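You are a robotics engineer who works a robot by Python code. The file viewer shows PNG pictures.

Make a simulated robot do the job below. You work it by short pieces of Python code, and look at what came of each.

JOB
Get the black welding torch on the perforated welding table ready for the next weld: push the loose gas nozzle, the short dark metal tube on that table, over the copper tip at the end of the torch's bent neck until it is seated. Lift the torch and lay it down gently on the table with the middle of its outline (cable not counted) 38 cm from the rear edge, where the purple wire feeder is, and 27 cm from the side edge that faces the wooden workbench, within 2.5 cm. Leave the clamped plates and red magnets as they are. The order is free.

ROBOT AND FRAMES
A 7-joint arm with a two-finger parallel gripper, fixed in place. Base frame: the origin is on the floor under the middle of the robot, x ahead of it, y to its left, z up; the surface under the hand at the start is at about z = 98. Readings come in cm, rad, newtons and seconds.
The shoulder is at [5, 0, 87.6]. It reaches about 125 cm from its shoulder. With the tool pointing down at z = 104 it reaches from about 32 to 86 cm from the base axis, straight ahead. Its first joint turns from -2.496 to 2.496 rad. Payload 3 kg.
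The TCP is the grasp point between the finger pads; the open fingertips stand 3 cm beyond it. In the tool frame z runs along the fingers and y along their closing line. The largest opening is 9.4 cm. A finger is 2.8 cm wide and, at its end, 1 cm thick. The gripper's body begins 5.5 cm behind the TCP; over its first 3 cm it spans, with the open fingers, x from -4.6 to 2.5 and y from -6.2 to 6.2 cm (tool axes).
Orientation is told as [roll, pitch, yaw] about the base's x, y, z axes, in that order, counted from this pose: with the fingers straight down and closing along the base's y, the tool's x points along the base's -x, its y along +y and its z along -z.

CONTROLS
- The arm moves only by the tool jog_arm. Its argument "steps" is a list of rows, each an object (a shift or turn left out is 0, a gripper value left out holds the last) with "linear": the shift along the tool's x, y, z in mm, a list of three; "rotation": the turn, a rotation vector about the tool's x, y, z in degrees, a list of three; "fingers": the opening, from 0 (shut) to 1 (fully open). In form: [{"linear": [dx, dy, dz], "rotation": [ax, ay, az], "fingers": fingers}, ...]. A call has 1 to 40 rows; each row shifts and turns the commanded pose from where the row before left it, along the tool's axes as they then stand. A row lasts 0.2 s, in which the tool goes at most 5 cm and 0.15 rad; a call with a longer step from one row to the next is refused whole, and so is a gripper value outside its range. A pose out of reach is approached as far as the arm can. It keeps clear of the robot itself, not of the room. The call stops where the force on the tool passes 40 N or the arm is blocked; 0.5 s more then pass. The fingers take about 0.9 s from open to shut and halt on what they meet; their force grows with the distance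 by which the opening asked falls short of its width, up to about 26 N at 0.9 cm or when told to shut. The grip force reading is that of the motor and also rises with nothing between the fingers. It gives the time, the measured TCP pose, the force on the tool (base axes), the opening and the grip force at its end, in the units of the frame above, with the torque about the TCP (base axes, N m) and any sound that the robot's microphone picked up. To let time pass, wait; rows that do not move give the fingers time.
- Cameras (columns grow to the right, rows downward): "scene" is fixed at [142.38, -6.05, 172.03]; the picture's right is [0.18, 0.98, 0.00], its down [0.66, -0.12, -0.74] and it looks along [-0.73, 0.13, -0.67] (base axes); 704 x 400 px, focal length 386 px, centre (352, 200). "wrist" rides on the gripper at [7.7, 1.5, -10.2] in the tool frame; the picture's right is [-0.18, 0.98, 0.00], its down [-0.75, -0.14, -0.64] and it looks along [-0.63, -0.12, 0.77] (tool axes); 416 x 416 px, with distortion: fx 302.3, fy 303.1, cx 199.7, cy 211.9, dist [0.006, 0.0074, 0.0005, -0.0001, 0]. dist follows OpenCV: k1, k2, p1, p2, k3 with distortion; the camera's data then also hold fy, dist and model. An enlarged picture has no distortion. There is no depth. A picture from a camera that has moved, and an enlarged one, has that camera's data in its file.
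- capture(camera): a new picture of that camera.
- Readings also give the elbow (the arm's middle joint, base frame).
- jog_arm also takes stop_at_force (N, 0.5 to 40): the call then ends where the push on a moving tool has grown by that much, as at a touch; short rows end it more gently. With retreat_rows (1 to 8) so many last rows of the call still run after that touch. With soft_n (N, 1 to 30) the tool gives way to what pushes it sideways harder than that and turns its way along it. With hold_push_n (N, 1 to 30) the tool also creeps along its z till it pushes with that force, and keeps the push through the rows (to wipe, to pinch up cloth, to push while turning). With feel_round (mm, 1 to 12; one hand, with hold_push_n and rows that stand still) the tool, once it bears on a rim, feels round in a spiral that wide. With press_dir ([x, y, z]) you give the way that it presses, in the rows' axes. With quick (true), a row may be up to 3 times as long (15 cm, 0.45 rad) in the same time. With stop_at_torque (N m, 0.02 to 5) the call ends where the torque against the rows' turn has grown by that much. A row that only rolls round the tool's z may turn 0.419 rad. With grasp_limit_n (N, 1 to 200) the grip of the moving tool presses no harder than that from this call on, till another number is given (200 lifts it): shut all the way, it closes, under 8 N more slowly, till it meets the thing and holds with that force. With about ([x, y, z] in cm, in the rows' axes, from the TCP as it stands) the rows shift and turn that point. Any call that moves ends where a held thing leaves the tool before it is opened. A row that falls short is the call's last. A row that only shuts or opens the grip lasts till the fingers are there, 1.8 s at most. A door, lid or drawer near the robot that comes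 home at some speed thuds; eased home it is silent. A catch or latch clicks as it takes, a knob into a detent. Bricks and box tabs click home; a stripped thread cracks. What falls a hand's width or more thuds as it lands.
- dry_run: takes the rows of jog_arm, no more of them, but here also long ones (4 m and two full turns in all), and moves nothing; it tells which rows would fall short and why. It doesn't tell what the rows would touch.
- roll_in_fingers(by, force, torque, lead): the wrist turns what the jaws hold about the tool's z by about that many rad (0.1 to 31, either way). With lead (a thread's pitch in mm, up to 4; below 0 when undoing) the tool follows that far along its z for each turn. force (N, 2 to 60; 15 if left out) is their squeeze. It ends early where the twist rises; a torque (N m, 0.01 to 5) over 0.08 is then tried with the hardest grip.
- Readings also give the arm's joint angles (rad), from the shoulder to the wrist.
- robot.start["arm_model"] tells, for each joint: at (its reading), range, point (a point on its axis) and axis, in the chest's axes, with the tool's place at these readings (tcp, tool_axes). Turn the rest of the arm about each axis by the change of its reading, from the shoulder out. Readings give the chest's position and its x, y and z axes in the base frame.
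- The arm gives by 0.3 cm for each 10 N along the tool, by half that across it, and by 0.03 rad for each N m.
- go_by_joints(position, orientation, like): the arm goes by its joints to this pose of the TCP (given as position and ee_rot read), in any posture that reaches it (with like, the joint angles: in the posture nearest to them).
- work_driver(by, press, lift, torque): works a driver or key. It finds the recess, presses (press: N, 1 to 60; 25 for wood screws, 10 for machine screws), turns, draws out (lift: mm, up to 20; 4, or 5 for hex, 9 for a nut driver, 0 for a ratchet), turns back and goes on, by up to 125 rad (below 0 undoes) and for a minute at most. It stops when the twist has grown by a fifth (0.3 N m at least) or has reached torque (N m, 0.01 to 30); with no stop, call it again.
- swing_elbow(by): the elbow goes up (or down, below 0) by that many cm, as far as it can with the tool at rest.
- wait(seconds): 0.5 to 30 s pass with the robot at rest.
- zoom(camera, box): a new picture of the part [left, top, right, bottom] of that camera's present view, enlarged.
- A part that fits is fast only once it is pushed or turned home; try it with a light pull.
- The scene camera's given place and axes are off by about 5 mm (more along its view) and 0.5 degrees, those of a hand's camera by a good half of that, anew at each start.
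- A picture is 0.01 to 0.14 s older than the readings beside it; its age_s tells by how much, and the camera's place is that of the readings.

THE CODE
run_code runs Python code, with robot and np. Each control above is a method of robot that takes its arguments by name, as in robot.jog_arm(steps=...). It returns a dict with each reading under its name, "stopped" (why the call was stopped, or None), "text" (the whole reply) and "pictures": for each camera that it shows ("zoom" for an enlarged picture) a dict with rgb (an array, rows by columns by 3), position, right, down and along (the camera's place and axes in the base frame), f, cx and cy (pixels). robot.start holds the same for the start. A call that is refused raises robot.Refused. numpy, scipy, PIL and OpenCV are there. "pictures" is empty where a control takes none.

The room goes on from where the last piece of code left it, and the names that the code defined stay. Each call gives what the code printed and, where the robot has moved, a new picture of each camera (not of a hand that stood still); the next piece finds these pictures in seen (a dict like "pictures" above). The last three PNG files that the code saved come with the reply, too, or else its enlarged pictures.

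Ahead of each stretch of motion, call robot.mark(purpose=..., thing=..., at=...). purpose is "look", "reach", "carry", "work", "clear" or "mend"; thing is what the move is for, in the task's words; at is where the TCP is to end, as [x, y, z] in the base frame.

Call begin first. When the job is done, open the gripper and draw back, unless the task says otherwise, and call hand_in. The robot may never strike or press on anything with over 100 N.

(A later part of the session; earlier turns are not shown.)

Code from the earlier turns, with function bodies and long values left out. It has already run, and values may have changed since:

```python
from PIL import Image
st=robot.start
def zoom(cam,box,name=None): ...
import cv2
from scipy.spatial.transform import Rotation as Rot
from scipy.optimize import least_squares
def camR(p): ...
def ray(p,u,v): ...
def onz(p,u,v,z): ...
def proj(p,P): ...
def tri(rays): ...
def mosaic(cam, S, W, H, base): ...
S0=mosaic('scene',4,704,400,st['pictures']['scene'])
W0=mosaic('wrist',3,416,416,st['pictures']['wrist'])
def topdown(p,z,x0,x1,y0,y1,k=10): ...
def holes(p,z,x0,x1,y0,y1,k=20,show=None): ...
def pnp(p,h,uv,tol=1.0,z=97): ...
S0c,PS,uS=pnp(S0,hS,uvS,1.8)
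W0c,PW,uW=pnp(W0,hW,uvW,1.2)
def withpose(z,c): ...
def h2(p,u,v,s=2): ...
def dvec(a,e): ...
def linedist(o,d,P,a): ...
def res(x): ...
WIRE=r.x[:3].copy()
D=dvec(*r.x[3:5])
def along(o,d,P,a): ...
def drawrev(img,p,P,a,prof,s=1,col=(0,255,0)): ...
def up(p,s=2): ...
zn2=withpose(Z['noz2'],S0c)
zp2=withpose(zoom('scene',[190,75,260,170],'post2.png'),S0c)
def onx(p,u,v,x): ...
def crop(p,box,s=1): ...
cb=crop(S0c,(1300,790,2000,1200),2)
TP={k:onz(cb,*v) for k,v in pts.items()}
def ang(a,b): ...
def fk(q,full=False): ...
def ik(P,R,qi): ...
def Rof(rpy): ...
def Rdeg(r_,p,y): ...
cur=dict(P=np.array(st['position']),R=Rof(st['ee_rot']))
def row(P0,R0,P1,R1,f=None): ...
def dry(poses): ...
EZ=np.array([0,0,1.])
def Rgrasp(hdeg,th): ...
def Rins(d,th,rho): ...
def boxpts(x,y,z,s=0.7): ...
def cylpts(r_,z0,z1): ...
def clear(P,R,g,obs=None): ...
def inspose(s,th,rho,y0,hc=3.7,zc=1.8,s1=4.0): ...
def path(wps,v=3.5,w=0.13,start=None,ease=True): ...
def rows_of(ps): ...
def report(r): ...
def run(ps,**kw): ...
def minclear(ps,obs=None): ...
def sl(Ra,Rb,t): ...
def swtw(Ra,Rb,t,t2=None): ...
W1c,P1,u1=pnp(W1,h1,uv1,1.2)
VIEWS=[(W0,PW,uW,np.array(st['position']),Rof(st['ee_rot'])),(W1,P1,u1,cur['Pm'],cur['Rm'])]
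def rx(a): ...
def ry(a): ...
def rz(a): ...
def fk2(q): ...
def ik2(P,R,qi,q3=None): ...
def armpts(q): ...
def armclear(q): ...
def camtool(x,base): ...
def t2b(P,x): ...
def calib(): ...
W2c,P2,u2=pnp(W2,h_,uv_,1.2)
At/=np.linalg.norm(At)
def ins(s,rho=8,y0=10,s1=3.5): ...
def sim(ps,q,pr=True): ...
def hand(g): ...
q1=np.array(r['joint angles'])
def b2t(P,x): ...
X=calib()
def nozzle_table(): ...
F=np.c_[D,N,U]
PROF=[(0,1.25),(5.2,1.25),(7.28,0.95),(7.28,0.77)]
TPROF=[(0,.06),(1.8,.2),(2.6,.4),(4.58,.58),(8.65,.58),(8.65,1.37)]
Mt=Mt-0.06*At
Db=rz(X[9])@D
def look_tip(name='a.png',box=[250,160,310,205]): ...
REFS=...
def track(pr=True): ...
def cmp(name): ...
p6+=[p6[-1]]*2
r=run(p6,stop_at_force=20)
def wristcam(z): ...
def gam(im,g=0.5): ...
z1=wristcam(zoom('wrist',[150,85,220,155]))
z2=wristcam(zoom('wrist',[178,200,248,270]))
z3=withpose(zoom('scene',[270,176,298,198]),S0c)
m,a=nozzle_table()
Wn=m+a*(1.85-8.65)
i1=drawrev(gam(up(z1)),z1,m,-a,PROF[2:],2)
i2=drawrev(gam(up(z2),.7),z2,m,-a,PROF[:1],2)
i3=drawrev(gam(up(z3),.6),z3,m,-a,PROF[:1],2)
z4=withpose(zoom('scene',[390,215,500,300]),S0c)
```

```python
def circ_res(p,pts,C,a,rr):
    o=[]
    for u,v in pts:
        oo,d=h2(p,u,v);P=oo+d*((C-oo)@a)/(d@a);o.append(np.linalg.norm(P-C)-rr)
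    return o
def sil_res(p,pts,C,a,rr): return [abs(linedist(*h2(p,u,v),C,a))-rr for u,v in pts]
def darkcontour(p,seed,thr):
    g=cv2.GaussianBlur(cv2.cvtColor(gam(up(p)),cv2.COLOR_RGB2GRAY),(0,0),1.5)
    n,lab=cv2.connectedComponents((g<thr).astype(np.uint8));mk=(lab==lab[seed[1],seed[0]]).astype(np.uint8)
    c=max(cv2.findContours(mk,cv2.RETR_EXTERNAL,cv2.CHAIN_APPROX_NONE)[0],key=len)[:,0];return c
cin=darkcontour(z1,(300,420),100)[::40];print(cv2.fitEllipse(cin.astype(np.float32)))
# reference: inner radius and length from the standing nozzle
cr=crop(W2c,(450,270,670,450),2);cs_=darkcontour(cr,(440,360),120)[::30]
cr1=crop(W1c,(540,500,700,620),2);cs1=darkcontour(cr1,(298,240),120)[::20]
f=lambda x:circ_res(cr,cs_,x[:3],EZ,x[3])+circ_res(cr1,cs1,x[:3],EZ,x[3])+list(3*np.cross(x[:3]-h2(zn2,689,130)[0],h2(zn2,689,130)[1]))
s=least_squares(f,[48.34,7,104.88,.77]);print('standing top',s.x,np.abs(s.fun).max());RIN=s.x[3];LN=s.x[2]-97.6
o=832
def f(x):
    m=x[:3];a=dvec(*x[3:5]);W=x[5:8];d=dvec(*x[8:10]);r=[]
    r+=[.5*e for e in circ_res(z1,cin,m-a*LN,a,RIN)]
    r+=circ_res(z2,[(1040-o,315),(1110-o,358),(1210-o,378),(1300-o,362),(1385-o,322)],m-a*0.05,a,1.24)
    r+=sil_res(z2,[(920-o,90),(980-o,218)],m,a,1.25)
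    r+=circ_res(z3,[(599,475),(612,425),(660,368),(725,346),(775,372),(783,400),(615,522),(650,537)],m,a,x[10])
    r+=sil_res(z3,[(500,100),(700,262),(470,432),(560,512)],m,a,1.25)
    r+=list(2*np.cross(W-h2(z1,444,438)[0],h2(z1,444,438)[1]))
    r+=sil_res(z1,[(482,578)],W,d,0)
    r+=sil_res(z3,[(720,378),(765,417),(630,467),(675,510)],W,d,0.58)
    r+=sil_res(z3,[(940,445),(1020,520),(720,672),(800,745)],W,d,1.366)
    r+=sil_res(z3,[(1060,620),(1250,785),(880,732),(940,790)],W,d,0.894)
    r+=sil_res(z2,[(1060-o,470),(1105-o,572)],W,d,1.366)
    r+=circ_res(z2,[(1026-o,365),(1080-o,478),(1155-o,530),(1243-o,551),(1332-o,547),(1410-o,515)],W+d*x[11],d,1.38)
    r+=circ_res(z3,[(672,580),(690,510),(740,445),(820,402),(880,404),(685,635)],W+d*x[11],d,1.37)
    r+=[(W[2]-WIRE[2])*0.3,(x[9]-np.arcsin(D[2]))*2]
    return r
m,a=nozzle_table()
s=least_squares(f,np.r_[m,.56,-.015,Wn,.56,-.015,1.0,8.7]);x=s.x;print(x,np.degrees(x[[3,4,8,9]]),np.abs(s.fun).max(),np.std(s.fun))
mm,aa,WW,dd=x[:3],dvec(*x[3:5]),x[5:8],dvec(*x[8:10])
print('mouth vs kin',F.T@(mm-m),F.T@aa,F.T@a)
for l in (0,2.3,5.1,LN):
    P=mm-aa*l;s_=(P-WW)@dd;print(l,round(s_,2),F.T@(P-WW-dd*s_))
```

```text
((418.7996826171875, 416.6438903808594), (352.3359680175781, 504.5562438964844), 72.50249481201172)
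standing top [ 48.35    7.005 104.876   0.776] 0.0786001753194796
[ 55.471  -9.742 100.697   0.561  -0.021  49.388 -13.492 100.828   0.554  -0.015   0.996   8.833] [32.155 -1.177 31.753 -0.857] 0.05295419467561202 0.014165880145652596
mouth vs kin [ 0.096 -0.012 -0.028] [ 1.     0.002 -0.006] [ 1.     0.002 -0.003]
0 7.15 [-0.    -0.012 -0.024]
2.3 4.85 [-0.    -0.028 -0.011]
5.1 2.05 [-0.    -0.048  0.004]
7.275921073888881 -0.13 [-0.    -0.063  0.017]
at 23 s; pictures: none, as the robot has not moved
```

```python
def depthview(name='a.png'):
    z1=zoom('wrist',[150,85,220,155]);z3=withpose(zoom('scene',[268,174,304,202]),S0c)
    Image.fromarray(np.hstack([gam(z1['rgb'])[:400],gam(z3['rgb'],.7)])).resize((1680,600),Image.BICUBIC).save(name);return z1,z3
_=depthview('b.png')
Mc=cur['P']+cur['R']@Mt;Ac=cur['R']@At
def tw(deg):
    R=Rot.from_rotvec(Ac*np.radians(deg)).as_matrix()@cur['R'];return (Mc-R@Mt,R,0.0)
p7=[tw(d) for d in np.linspace(0,22,12)[1:]]
_=sim(p7[::5],q1)
r=run(p7,hold_push_n=6,press_dir=[float(v) for v in At],stop_at_torque=0.35)
m,a=nozzle_table();print('mouth rel',F.T@(m-WIRE),'axis',F.T@a,'force',F.T@r.get('mean force',r['contact_force']),F.T@r['wrist_torque'])
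_=depthview()
```

```text
[ 51.6 -11.6 102.6] [ 0.31  0.01  0.05  0.58  0.12  0.14 -1.04] 0.0 9.4 hand 7.3 1.0 1.4 noz 0.5 3.3
[ 51.7 -11.8 102.7] [ 0.36  0.04  0.1   0.55  0.12  0.21 -1.06] 0.0 7.6 hand 6.5 1.1 1.7 noz 0.5 3.3
[ 51.9 -12.1 102.6] [ 0.39  0.06  0.14  0.51  0.12  0.28 -1.06] 0.0 6.5 hand 6.1 1.1 1.4 noz 0.5 3.3
{'stopped': None, 'time': 25.8, 'position': [51.99, -12.03, 102.66], 'ee_rot': [0.164, -0.33, 0.507], 'contact_force': [-2.8, -2.5, -0.3], 'wrist_torque': [-0.06, -0.04, 0.01], 'opening': 2.39, 'gripper_force': 26.4, 'joint angles': [0.377, 0.065, 0.15, 0.513, 0.094, 0.279, -1.04]}
{"joints allow a turn about the tool's z of": [4.712, -2.618]}
err [0.119 0.06  0.026] [ 0.086  0.002 -0.155]
mouth rel [ 8.265  0.034 -0.013] axis [ 1.     0.002 -0.002] force [-3.695 -0.633 -0.355] [-0.072 -0.002  0.009]
at 26 s; pictures: scene, wrist, b.png, a.png
```

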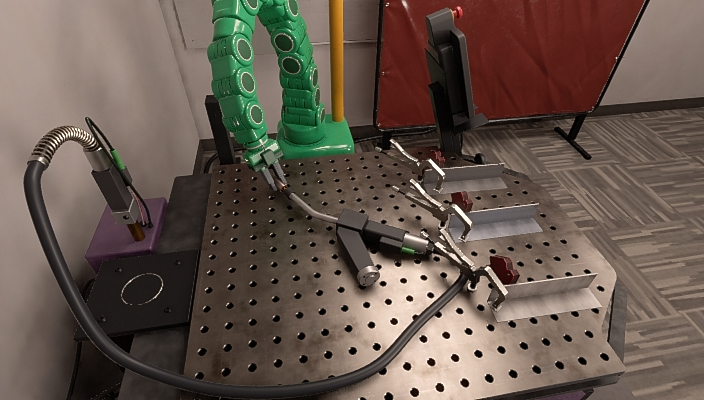

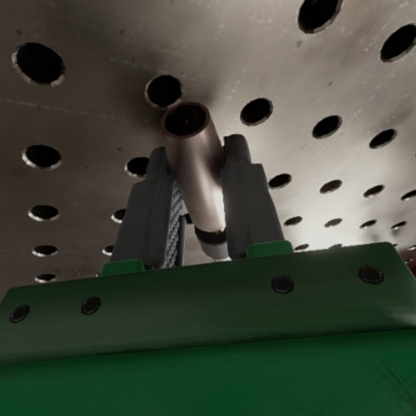

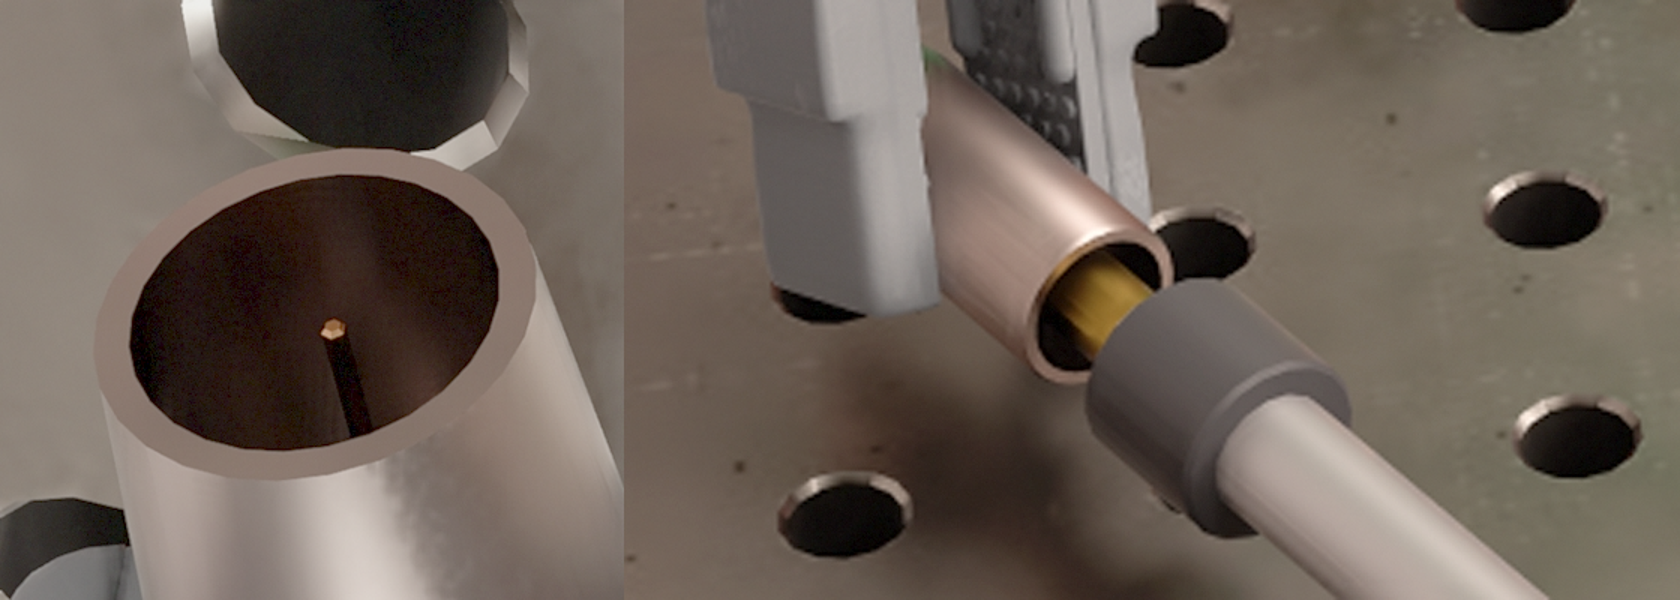

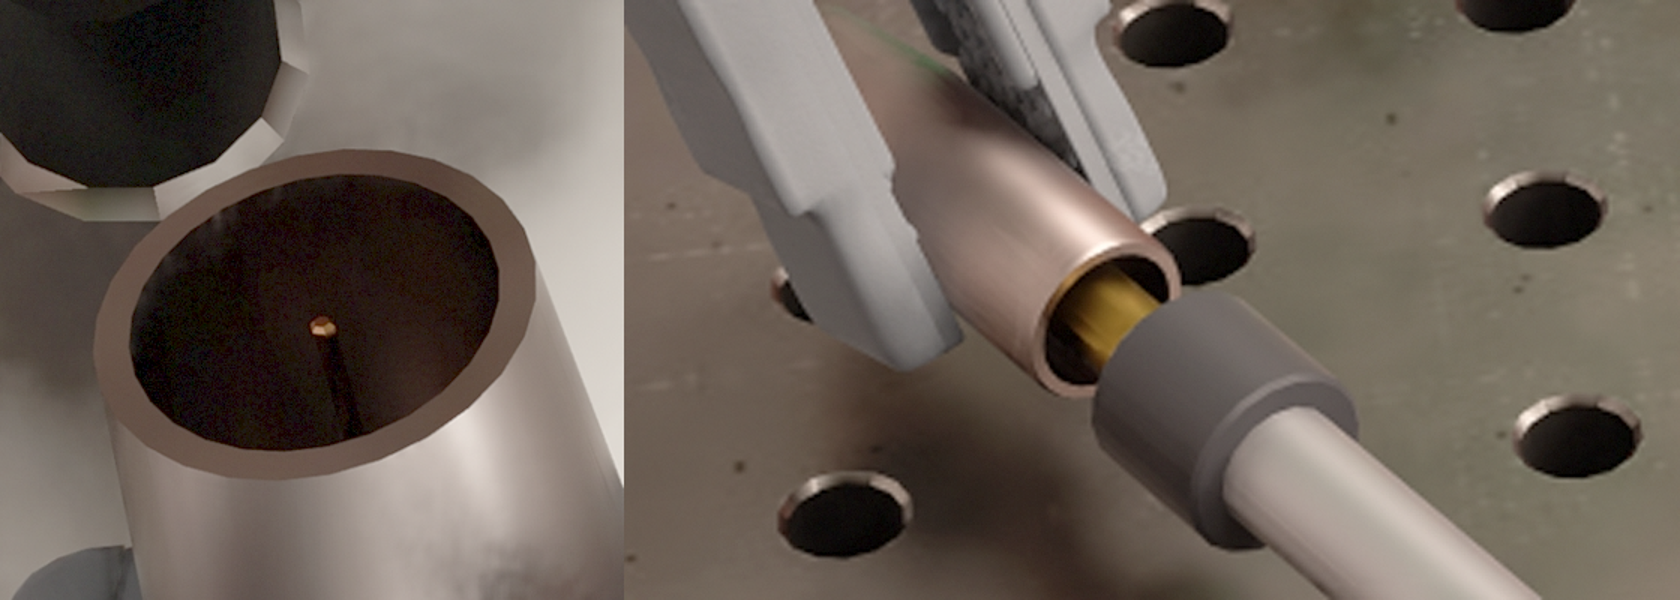

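```python
cp=crop(S0c,(860,590,1010,690),8);Image.fromarray(gam(cp['rgb'],.6)).save('a.png')
cw=crop(W0c,(200,0,520,90),4);Image.fromarray(gam(cw['rgb'],.5)).save('b.png')
for z in (119.2,118.2,117.2,116.2):
    c=[onz(zp2,*uv,z) for uv in [(266,118),(329,114),(273,85),(333,81)]];print(z,np.array(c)[:,:2].round(2).tolist())
for phi in (20,25,28,32):
    for x in (98,100,102,104):
        q,e=ik2(np.array([x,11,102.5]),Rdeg(0,-phi,10),np.array([-.1,.3,0,.1,0,.5,0]));print(phi,x,q.round(2),round(e,2))
```

```text
119.2 [[36.02, -29.32], [36.1, -25.15], [31.12, -29.32], [31.14, -25.23]]
118.2 [[34.02, -29.74], [34.1, -25.5], [29.03, -29.75], [29.05, -25.58]]
117.2 [[32.03, -30.17], [32.11, -25.85], [26.94, -30.18], [26.97, -25.93]]
116.2 [[30.03, -30.6], [30.12, -26.2], [24.86, -30.61], [24.88, -26.29]]
20 98 [-0.11  0.48  0.   -0.09  0.02  0.57 -0.06] 0.81
20 100 [-0.11  0.48  0.   -0.09  0.02  0.55 -0.06] 2.29
20 102 [-0.11  0.49  0.   -0.09  0.02  0.54 -0.06] 3.78
20 104 [-0.1   0.49  0.   -0.09  0.02  0.52 -0.07] 5.28
25 98 [-0.1   0.42 -0.01  0.01  0.03  0.46 -0.06] 0.0
25 100 [-0.11  0.49  0.   -0.09  0.03  0.53 -0.06] 0.65
25 102 [-0.11  0.49  0.   -0.09  0.03  0.52 -0.06] 2.15
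25 104 [-0.1   0.49  0.   -0.09  0.03  0.5  -0.07] 3.66
28 98 [-0.1   0.39 -0.01  0.06  0.04  0.4  -0.07] 0.0
28 100 [-0.09  0.45 -0.01 -0.02  0.03  0.47 -0.06] 0.0
28 102 [-0.1   0.49  0.   -0.09  0.03  0.5  -0.07] 1.18
28 104 [-0.1   0.49  0.   -0.09  0.04  0.49 -0.07] 2.7
32 98 [-0.1   0.37 -0.    0.11  0.04  0.34 -0.08] 0.0
32 100 [-0.09  0.4  -0.01  0.06  0.04  0.38 -0.07] 0.0
32 102 [-0.09  0.47 -0.01 -0.05  0.04  0.46 -0.07] 0.0
32 104 [-0.1   0.49  0.   -0.09  0.04  0.47 -0.07] 1.43
at 26 s; pictures: a.png, b.png
```

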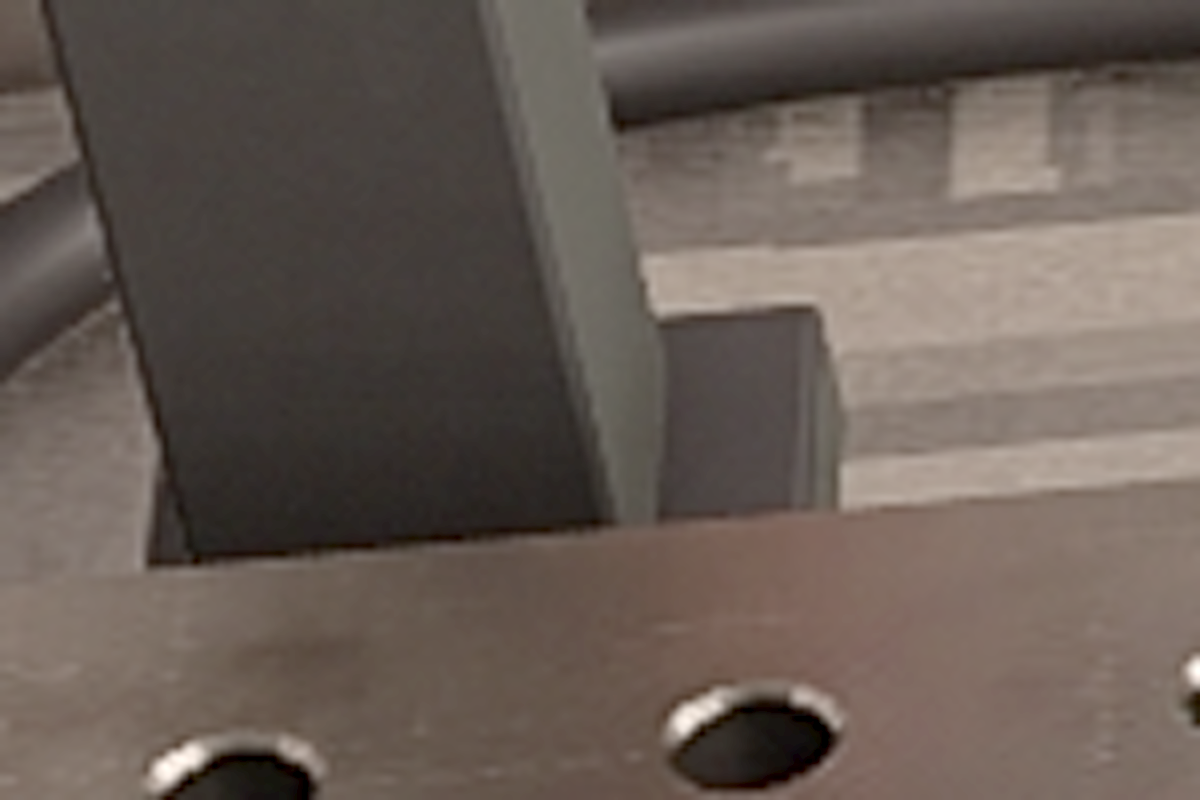

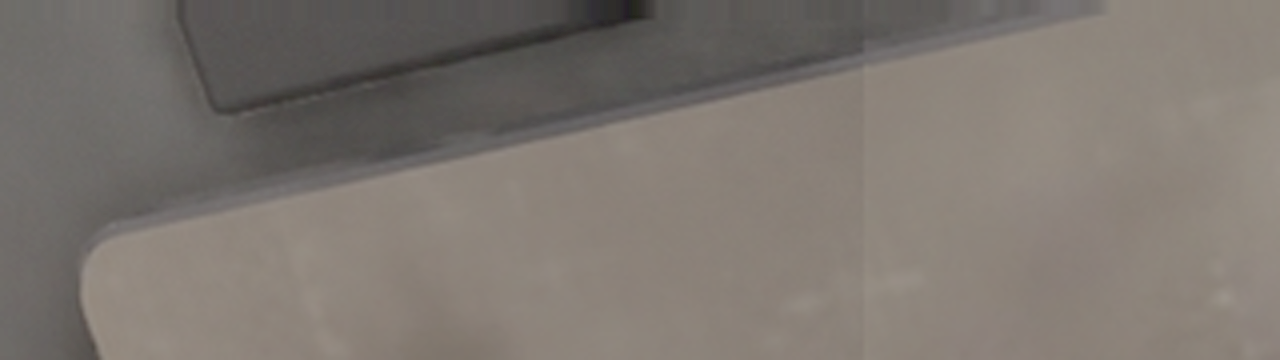

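```python
for z in (97,96,95,94,93,92,91,90):
    print(z,'wrist',onz(cw,215,110,z)[:2],onz(cw,180,20,z)[:2],'scene',onz(cp,146,562,z)[:2],onz(cp,160,450,z)[:2],'post rear',onz(cp,665,348,z)[:2],'brk rear',onz(cp,815,308,z)[:2])
S1=withpose(mosaic('scene',4,704,400,st['pictures']['scene']),S0c)
def Tpose(x,y,z,yaw,pit=0,rol=0):
    return np.array([x,y,z],float),Rot.from_euler('xyz',np.radians([rol,pit,yaw])).as_matrix()
# torch frame: X=u (toward the cable), Y=-v, Z up; origin block centre
def boxe(x,y,z):
    c=np.array([[a,b,d] for a in x for b in y for d in z]);return [c[[i,j]] for i in range(8) for j in range(i+1,8) if bin(i^j).count('1')==1]
def circ(c,a,rr):
    a=np.array(a,float);e1=np.cross(a,EZ);t=np.linspace(0,2*np.pi,40);return np.array(c)+rr*(np.outer(np.cos(t),e1)+np.outer(np.sin(t),EZ))
B0,RB0=Tpose(73.2,6.4,100.7,58.3)
for k,v in TP.items(): print(k,(RB0.T@(v-B0)).round(2),end='; ')
Wl=RB0.T@(WIRE-B0);Dl=RB0.T@D;print(Wl,Dl)
al=np.array([.707,-.707,0])
TM=boxe((-3.4,3.4),(-2.95,2.95),(-3.1,3.1))+boxe((3.5,14.0),(-2.1,2.1),(-2.4,2.4))+boxe((8.3,14.0),(-3.8,-1.5),(-1.5,1.5))+[circ((u,0,0),(1,0,0),rr) for u,rr in[(14,2.2),(19.8,2.2),(21.2,1.8)]]+[circ(np.array([9.55,-13.6,0])-al*t,al,2.7) for t in(0,1.6)]+[circ(Wl+Dl*s,Dl,rr) for s,rr in [(8.75,1.37),(10.9,1.37)]]
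def drawT(img,p,B,RB,s=1,col=(0,255,0)):
    for e in TM:
        uv=(proj(p,B+e@RB.T)+.5)*s-.5;cv2.polylines(img,[np.round(uv*16).astype(np.int32)],False,col,1,cv2.LINE_AA,4)
    return img
Image.fromarray(drawT(gam(cb['rgb'],.55),cb,B0,RB0)).save('a.png')
```

```text
97 wrist [ 36.105 -29.814] [ 35.351 -29.837] scene [ 35.716 -29.872] [ 33.766 -29.871] post rear [ 32.775 -24.848] brk rear [ 32.299 -23.34 ]
96 wrist [ 36.15  -30.153] [ 35.378 -30.176] scene [ 34.301 -30.183] [ 32.326 -30.182] post rear [ 31.321 -25.093] brk rear [ 30.839 -23.565]
95 wrist [ 36.195 -30.492] [ 35.405 -30.516] scene [ 32.887 -30.494] [ 30.885 -30.493] post rear [ 29.868 -25.337] brk rear [ 29.38  -23.789]
94 wrist [ 36.24  -30.831] [ 35.433 -30.855] scene [ 31.472 -30.804] [ 29.445 -30.803] post rear [ 28.414 -25.581] brk rear [ 27.92  -24.014]
93 wrist [ 36.285 -31.17 ] [ 35.46  -31.195] scene [ 30.057 -31.115] [ 28.004 -31.114] post rear [ 26.961 -25.826] brk rear [ 26.46  -24.238]
92 wrist [ 36.33  -31.509] [ 35.488 -31.534] scene [ 28.642 -31.426] [ 26.564 -31.425] post rear [ 25.507 -26.07 ] brk rear [ 25.    -24.463]
91 wrist [ 36.375 -31.848] [ 35.515 -31.874] scene [ 27.228 -31.737] [ 25.123 -31.735] post rear [ 24.053 -26.315] brk rear [ 23.54  -24.687]
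90 wrist [ 36.42  -32.187] [ 35.542 -32.213] scene [ 25.813 -32.047] [ 23.683 -32.046] post rear [ 22.6   -26.559] brk rear [ 22.08  -24.912]
blk1 [-3.4   2.84  3.1 ]; blk2 [3.31 2.89 3.1 ]; blk3 [ 3.42 -2.89  3.1 ]; blk4 [-3.29 -2.86  3.1 ]; bod1 [3.94 1.78 2.4 ]; bod2 [13.52  1.8   2.4 ]; bod3 [13.37 -1.57  2.4 ]; bod4 [ 3.77 -1.45  2.4 ]; arm1 [-2.55 -2.87  2.  ]; arm2 [ 2.62 -2.82  2.  ]; arm3 [  9.84 -11.33   2.  ]; arm4 [  7.09 -14.23   2.  ]; arm5 [-2.17 -4.85  2.  ]; flange [  9.57 -13.6    0.05]; nut [21.16  0.23  0.  ]; neckroot [-4.79  0.76  0.  ]; sb1 [ 8.52 -1.58  1.5 ]; sb2 [ 8.44 -3.12  1.5 ]; sb3 [13.88 -3.    1.5 ]; [-30.287  10.148   0.125] [ 0.897 -0.442 -0.015]
at 26 s; pictures: a.png
```

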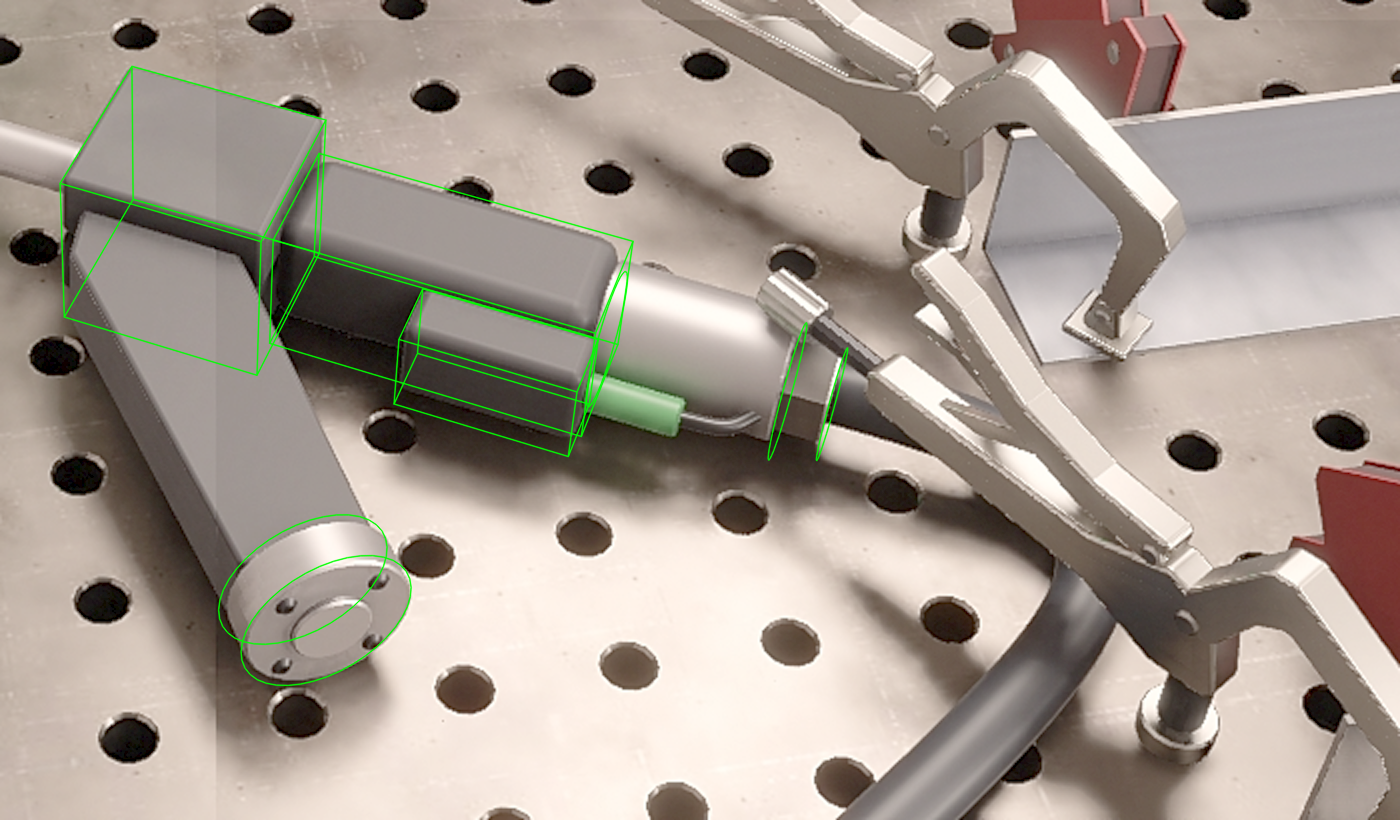

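```python
q1=np.array(r['joint angles']);cur.update(P=cur['Pm'],R=cur['Rm'])
Pa,Ra=cur['P'],cur['R']
B1=B0+D*1.2;B1[2]=100.6
PHI=30
Rt=Rdeg(0,-PHI,58);Pt=B1+RB0@np.array([5.2,0,2.2])
Rw=Rdeg(0,-38,40);Pw=np.array([62,-3,115.])
p8=path([(Pa-Ra[:,2]*0.3,Ra,0.5),(Pa-Ra[:,2]*4.0,Ra,0.6),(Pa+np.array([1.5,1,8.5]),sl(Ra,Rw,0.35),0.62),(Pw,Rw,0.65)],v=3)
p8=[(Pa,Ra,0.45)]+[(p,r_,max(g,0.45)) for p,r_,g in p8]
_=sim(p8,q1);print(robot.dry_run(steps=rows_of(p8))['text'])
robot.mark(purpose='reach',thing='welding torch',at=[float(x) for x in Pt])
r=run(p8);q1=np.array(r['joint angles'])
W5=mosaic('wrist',3,416,416,st['pictures']['wrist']);Image.fromarray(W5['rgb']).save('a.png')
z3=withpose(zoom('scene',[256,166,304,202]),S0c);Image.fromarray(up(z3)).save('b.png')
```

```text
[ 52.  -12.  102.7] [ 0.38  0.06  0.15  0.51  0.09  0.28 -1.04] 0.0 6.5 hand 6.2 1.1 1.5 noz 0.4 3.3
[ 51.8 -12.3 103.5] [ 0.38  0.06  0.15  0.51  0.09  0.29 -1.04] 0.0 6.6 hand 5.7 1.1 2.3 noz 0.5 4.2
[ 51.3 -13.  105.2] [ 0.4   0.05  0.15  0.5   0.09  0.31 -1.04] 0.0 6.6 hand 4.8 1.3 4.0 noz 2.1 5.8
[ 51.5 -12.9 107.9] [ 0.39  0.04  0.16  0.49  0.09  0.32 -1.04] 0.0 7.3 hand 4.6 3.4 6.7 noz 4.6 8.6
[ 52.7 -11.8 110.2] [ 0.36  0.03  0.17  0.48  0.1   0.32 -1.05] 0.0 8.9 hand 5.8 5.5 9.0 noz 6.7 10.7
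[ 54.3 -10.3 111.9] [ 0.33  0.03  0.18  0.48  0.11  0.31 -1.06] 0.0 10.5 hand 7.6 6.7 10.8 noz 8.3 12.2
[ 56.1  -8.6 113.2] [ 0.28  0.03  0.19  0.48  0.13  0.3  -1.06] 0.0 12.2 hand 9.7 7.8 12.2 noz 9.2 13.4
[ 58.   -6.8 114.2] [ 0.24  0.03  0.2   0.47  0.14  0.29 -1.06] 0.0 13.7 hand 12.1 8.8 13.2 noz 9.8 14.3
[ 60.   -4.9 114.8] [ 0.19  0.03  0.21  0.47  0.15  0.27 -1.07] 0.0 14.7 hand 14.6 9.5 13.9 noz 10.4 14.7
[ 61.3  -3.6 115. ] [ 0.16  0.04  0.21  0.47  0.16  0.26 -1.08] 0.0 15.2 hand 16.3 9.8 14.1 noz 10.6 14.9
[ 62.  -3. 115.] [ 0.14  0.04  0.21  0.47  0.17  0.25 -1.08] 0.0 15.4 hand 17.2 9.8 14.2 noz 10.6 14.8
every row is in reach
{'stopped': None, 'time': 28.7, 'position': [62.08, -3.02, 115.06], 'ee_rot': [0.005, -0.661, 0.695], 'contact_force': [-0.4, 0.0, -0.7], 'wrist_torque': [-0.03, 0.02, 0.04], 'opening': 6.0, 'gripper_force': 0.0, 'joint angles': [0.131, 0.04, 0.222, 0.464, 0.141, 0.253, -1.059]}
{"joints allow a turn about the tool's z of": [4.538, -2.618]}
err [ 0.08 -0.02  0.06] [ 0.092  0.243 -0.003]
at 29 s; pictures: scene, wrist, a.png, b.png
```

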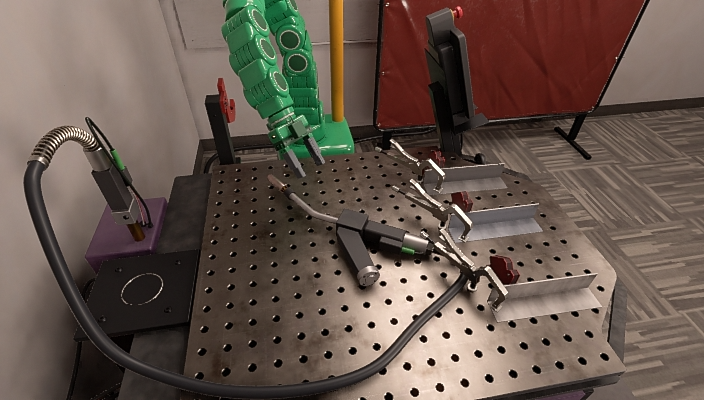

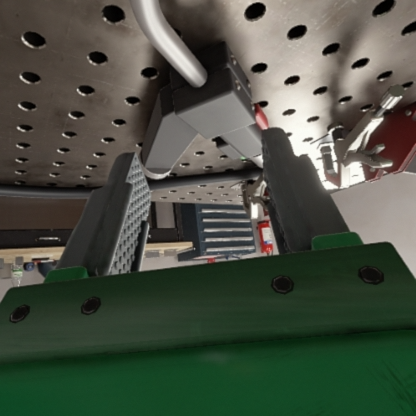

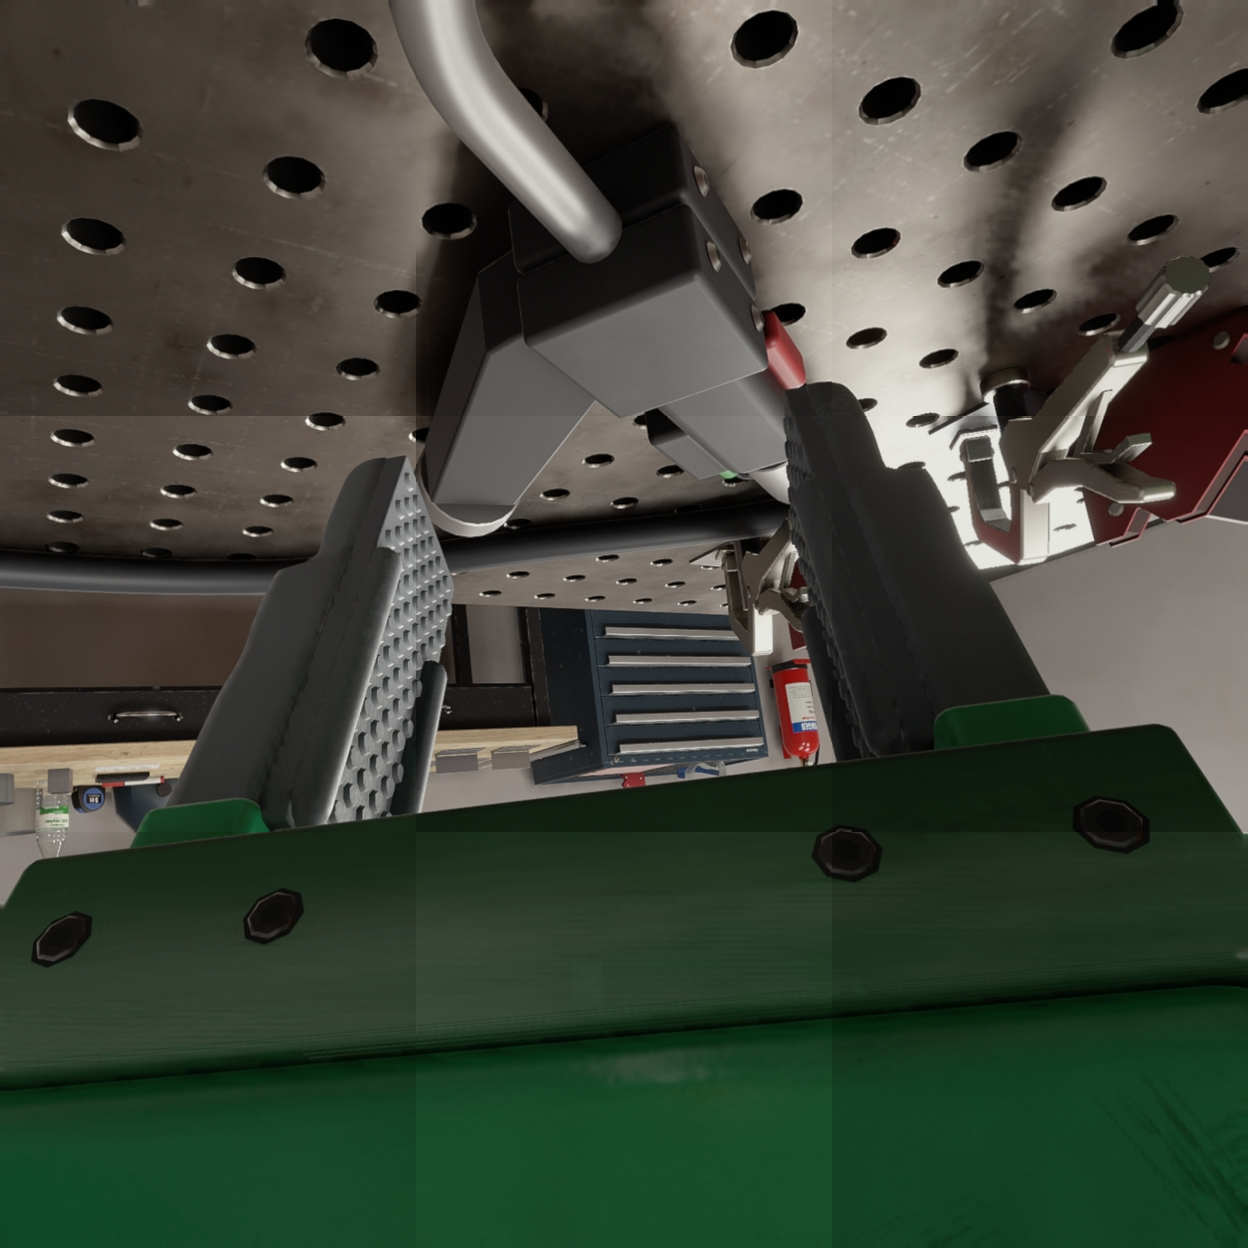

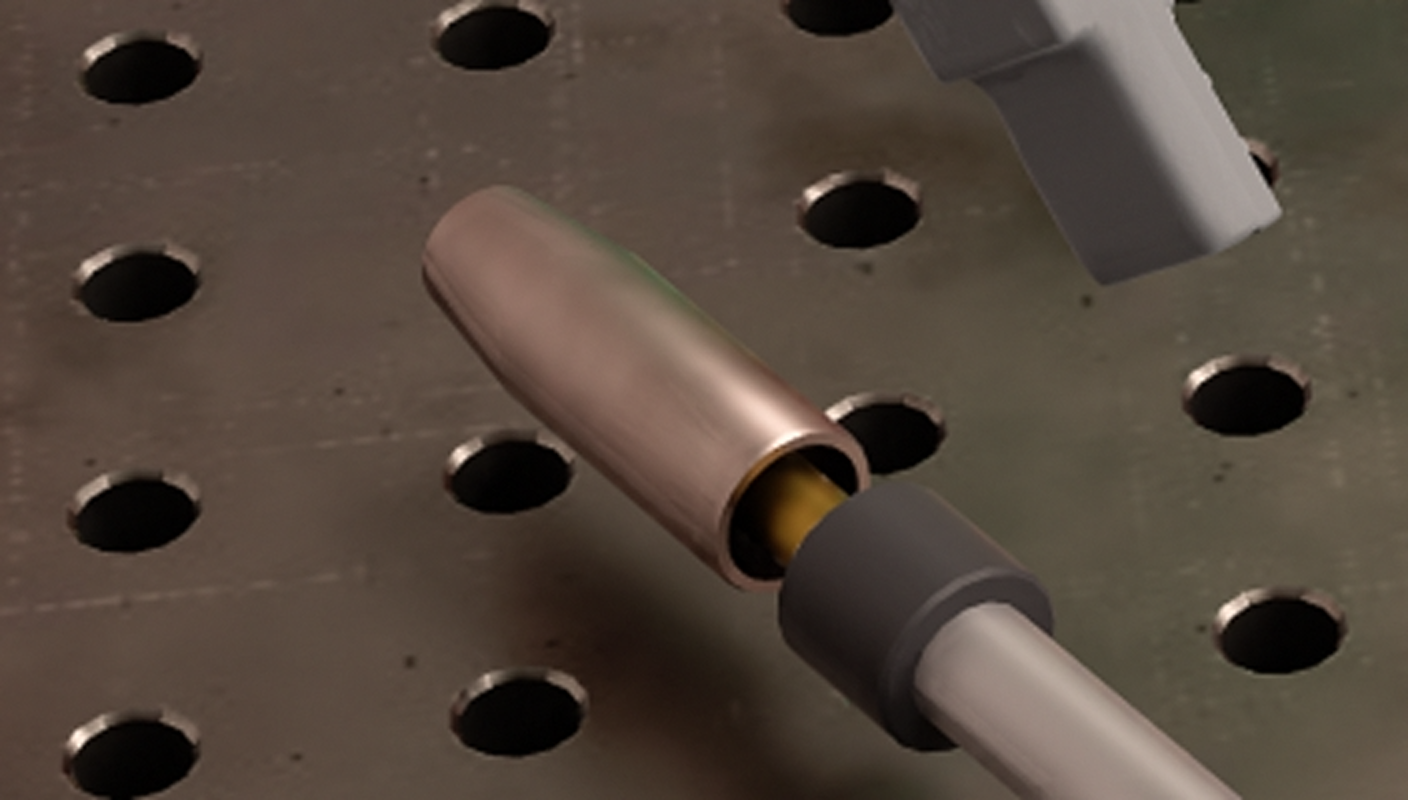

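```python
h_,uv_=holes(W5,97.6,50,115,-30,40)
W5c,P5,u5=pnp(W5,h_,uv_,1.2)
W5k=wristcam(W5);print(W5k['position'],W5c['position'])
VIEWS.append((W5,P5,u5,cur['Pm'],cur['Rm']));X=calib()
S1=withpose(mosaic('scene',4,704,400,st['pictures']['scene']),S0c)
cb1=crop(S1,(1300,790,2000,1200),2);Image.fromarray(gam(cb1['rgb'],.6)).save('a.png')
zw5=withpose(zoom('wrist',[135,35,285,185]),W5c);Image.fromarray(gam(up(zw5,3),.6)).save('b.png')
zw6=withpose(zoom('wrist',[225,85,295,155]),W5c);Image.fromarray(np.hstack([gam(up(zw6,2),.7),gam(cv2.resize(W0['rgb'][580:684,1144:1248],(832,832),interpolation=cv2.INTER_CUBIC),.7)])).save('c.png')
```

```text
pnp n 9 rms 0.74 dt [ 0.036 -0.162 -0.279] drot deg [-0.255 -0.189 -0.126]
[ 51.813 -10.035 118.189] [ 51.856  -9.962 118.151]
cam [ 0.244  0.135 -0.168] [ 0.056 -0.06  -0.026] table [-0.288  0.024  0.226] 0.06398879032096698 fing [1.28  0.085 2.966] cost 26.41248370182019
at 29 s; pictures: a.png, b.png, c.png
```

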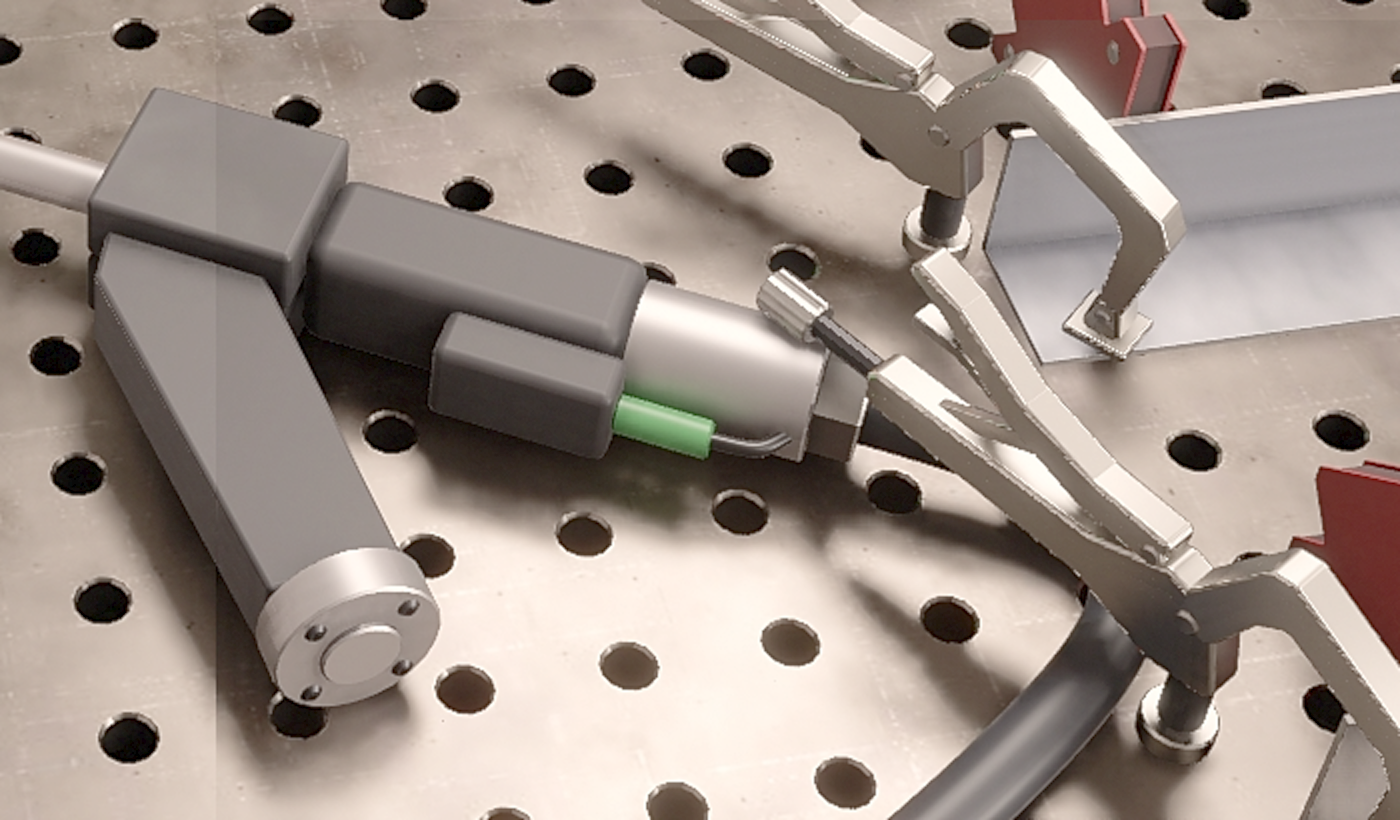

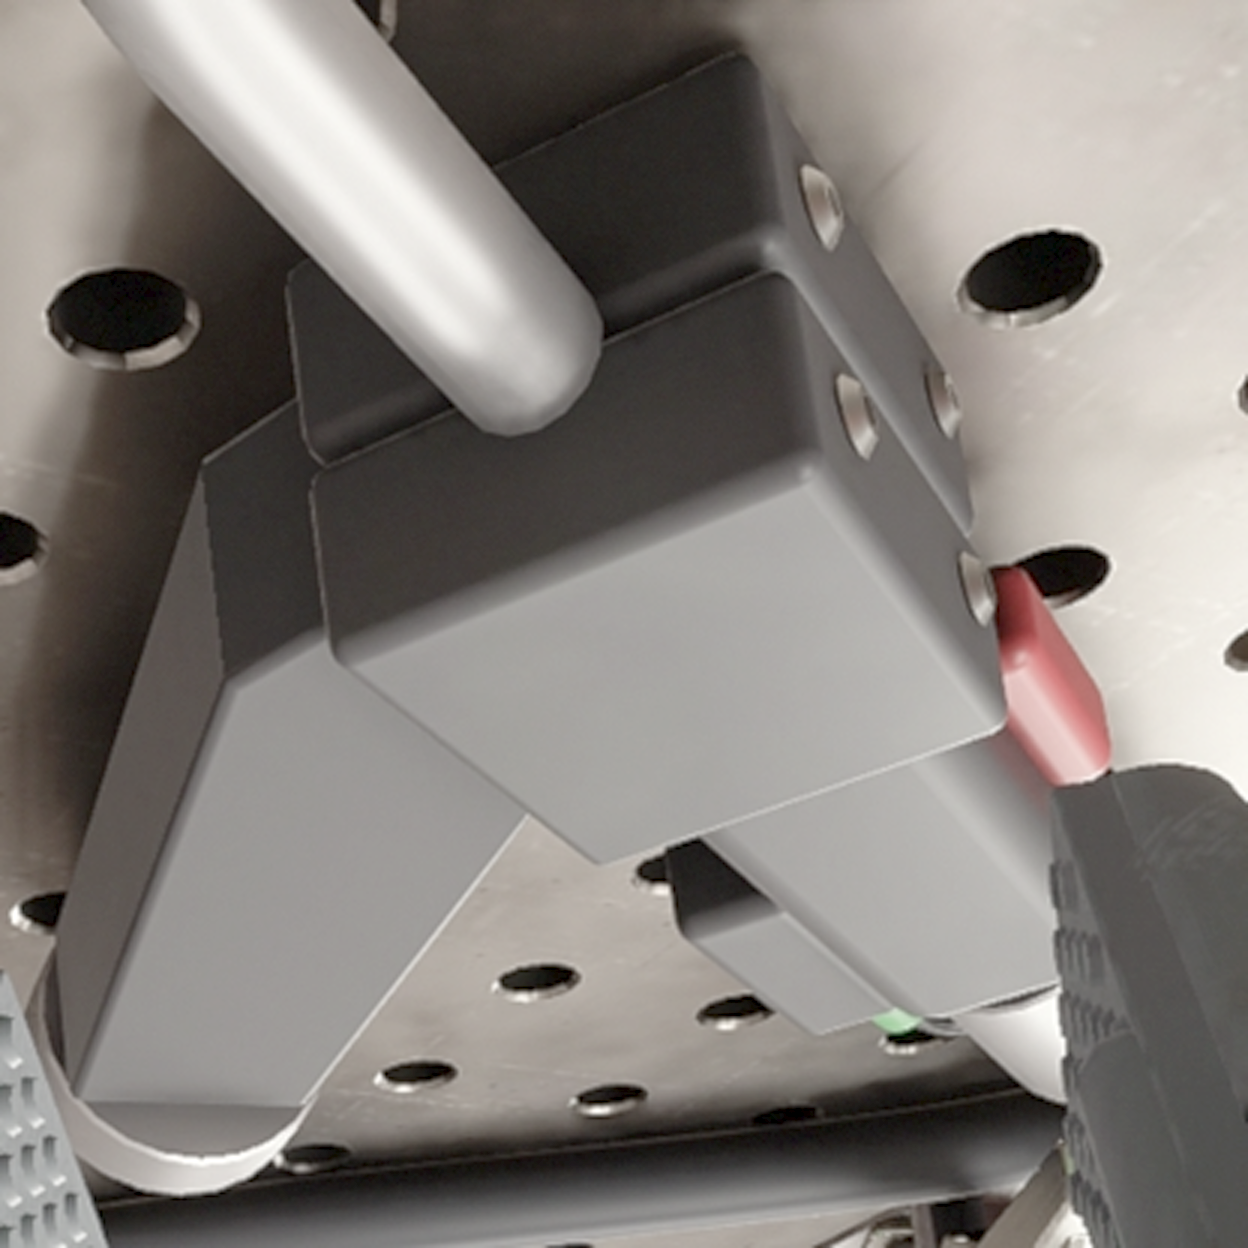

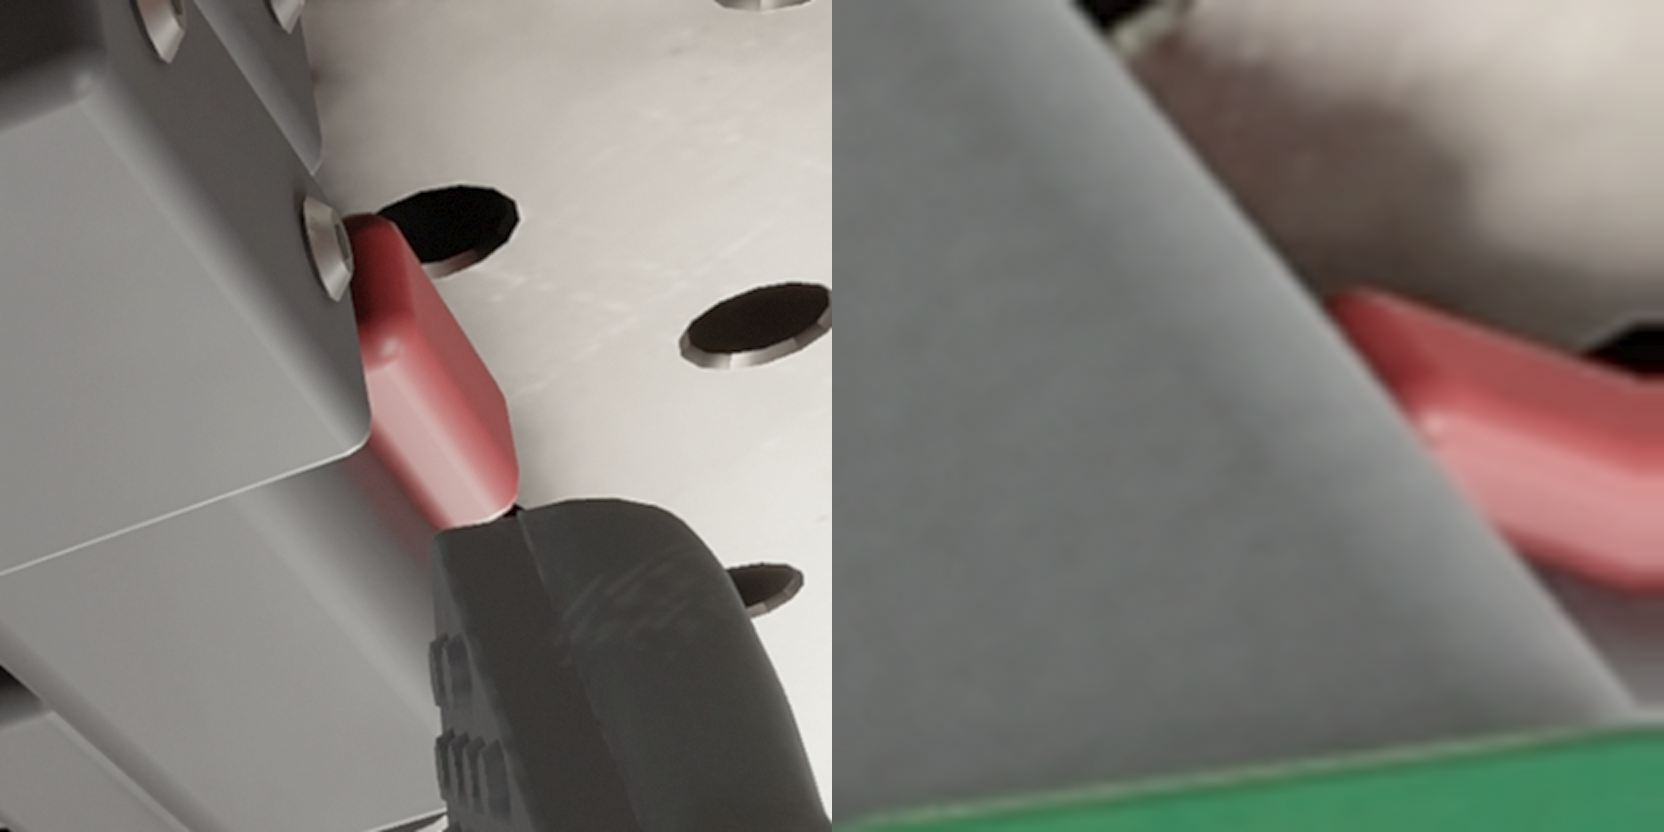

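```python
prs={'blk1':((156,90),(808,478)),'blk2':((346,141),(995,730)),'blk3':((289,259),(600,862)),'blk4':((92,203),(345,663)),
'bod2':((636,263),(1058,985)),'bod3':((603,325),(925,1014)),
'arm1':((107,236),(328,638)),'arm5':((97,278),(227,685)),'arm4':((268,592),(80,1100)),'arm3':((394,549),(303,1106)),
'sb2':((438,348),(688,932)),'sb3':((603,394),(815,1032))}
T3={}
for k,(a_,b_) in prs.items():
    P,e=tri([ray(cb1,*a_),h2(zw5,*b_,3)]);T3[k]=P;print(k,P,round(e[0],2))
Bc=np.mean([T3['blk%d'%i] for i in(1,2,3,4)],0);uu=T3['blk2']+T3['blk3']-T3['blk1']-T3['blk4'];print(Bc,np.degrees(np.arctan2(uu[1],uu[0])))
B1,RB1=Tpose(Bc[0],Bc[1],(Bc[2]+97.65)/2,58.0)
for k,v in T3.items(): print(k,(RB1.T@(v-B1)).round(2),end='; ')
print()
for z in (0.7,1.0):
  for uv in [(388,350),(510,500),(447,527)]:
    o_,d_=h2(zw6,*uv);P=o_+d_*(B1[2]+z-o_[2])/d_[2];print('trig',z,RB1.T@(P-B1))
o_,d_=ray(W0c,1144+(1432-832)/8,580+432/8);print('trig tri',RB1.T@(tri([(o_+D*1.2,d_),h2(zw6,388,350)])[0]-B1))
```

```text
blk1 [ 69.171   5.869 102.874] 0.05
blk2 [ 72.589  11.537 102.826] 0.01
blk3 [ 77.426   8.688 102.765] 0.0
blk4 [ 74.031   2.996 102.865] 0.04
bod2 [ 79.358  19.272 102.454] 0.24
bod3 [ 81.303  17.831 102.204] 0.01
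arm1 [ 74.808   3.309 102.056] 0.01
arm5 [ 76.406   2.752 101.888] 0.0
arm4 [ 89.315   5.818 101.855] 0.1
arm3 [ 88.467   9.654 101.905] 0.05
sb2 [ 80.878  12.728 101.64 ] 0.0
sb3 [ 83.548  17.279 101.649] 0.02
[ 73.305   7.272 102.833] 59.045251359958506
blk1 [-3.38  2.76  2.63]; blk2 [3.24 2.87 2.58]; blk3 [ 3.38 -2.75  2.52]; blk4 [-3.24 -2.88  2.62]; bod2 [13.38  1.23  2.21]; bod3 [13.19 -1.19  1.96]; arm1 [-2.56 -3.38  1.81]; arm5 [-2.19 -5.03  1.65]; arm4 [  7.25 -14.35   1.61]; arm3 [ 10.05 -11.6    1.66]; sb2 [ 8.64 -3.53  1.4 ]; sb3 [13.91 -3.38  1.41]; 
trig 0.7 [5.183 2.938 0.7  ]
trig 0.7 [8.939 3.169 0.7  ]
trig 0.7 [9.093 2.462 0.7  ]
trig 1.0 [4.64  3.045 1.   ]
trig 1.0 [8.331 3.271 1.   ]
trig 1.0 [8.481 2.577 1.   ]
trig tri [5.232 2.935 0.669]
at 29 s; pictures: none, as the robot has not moved
```

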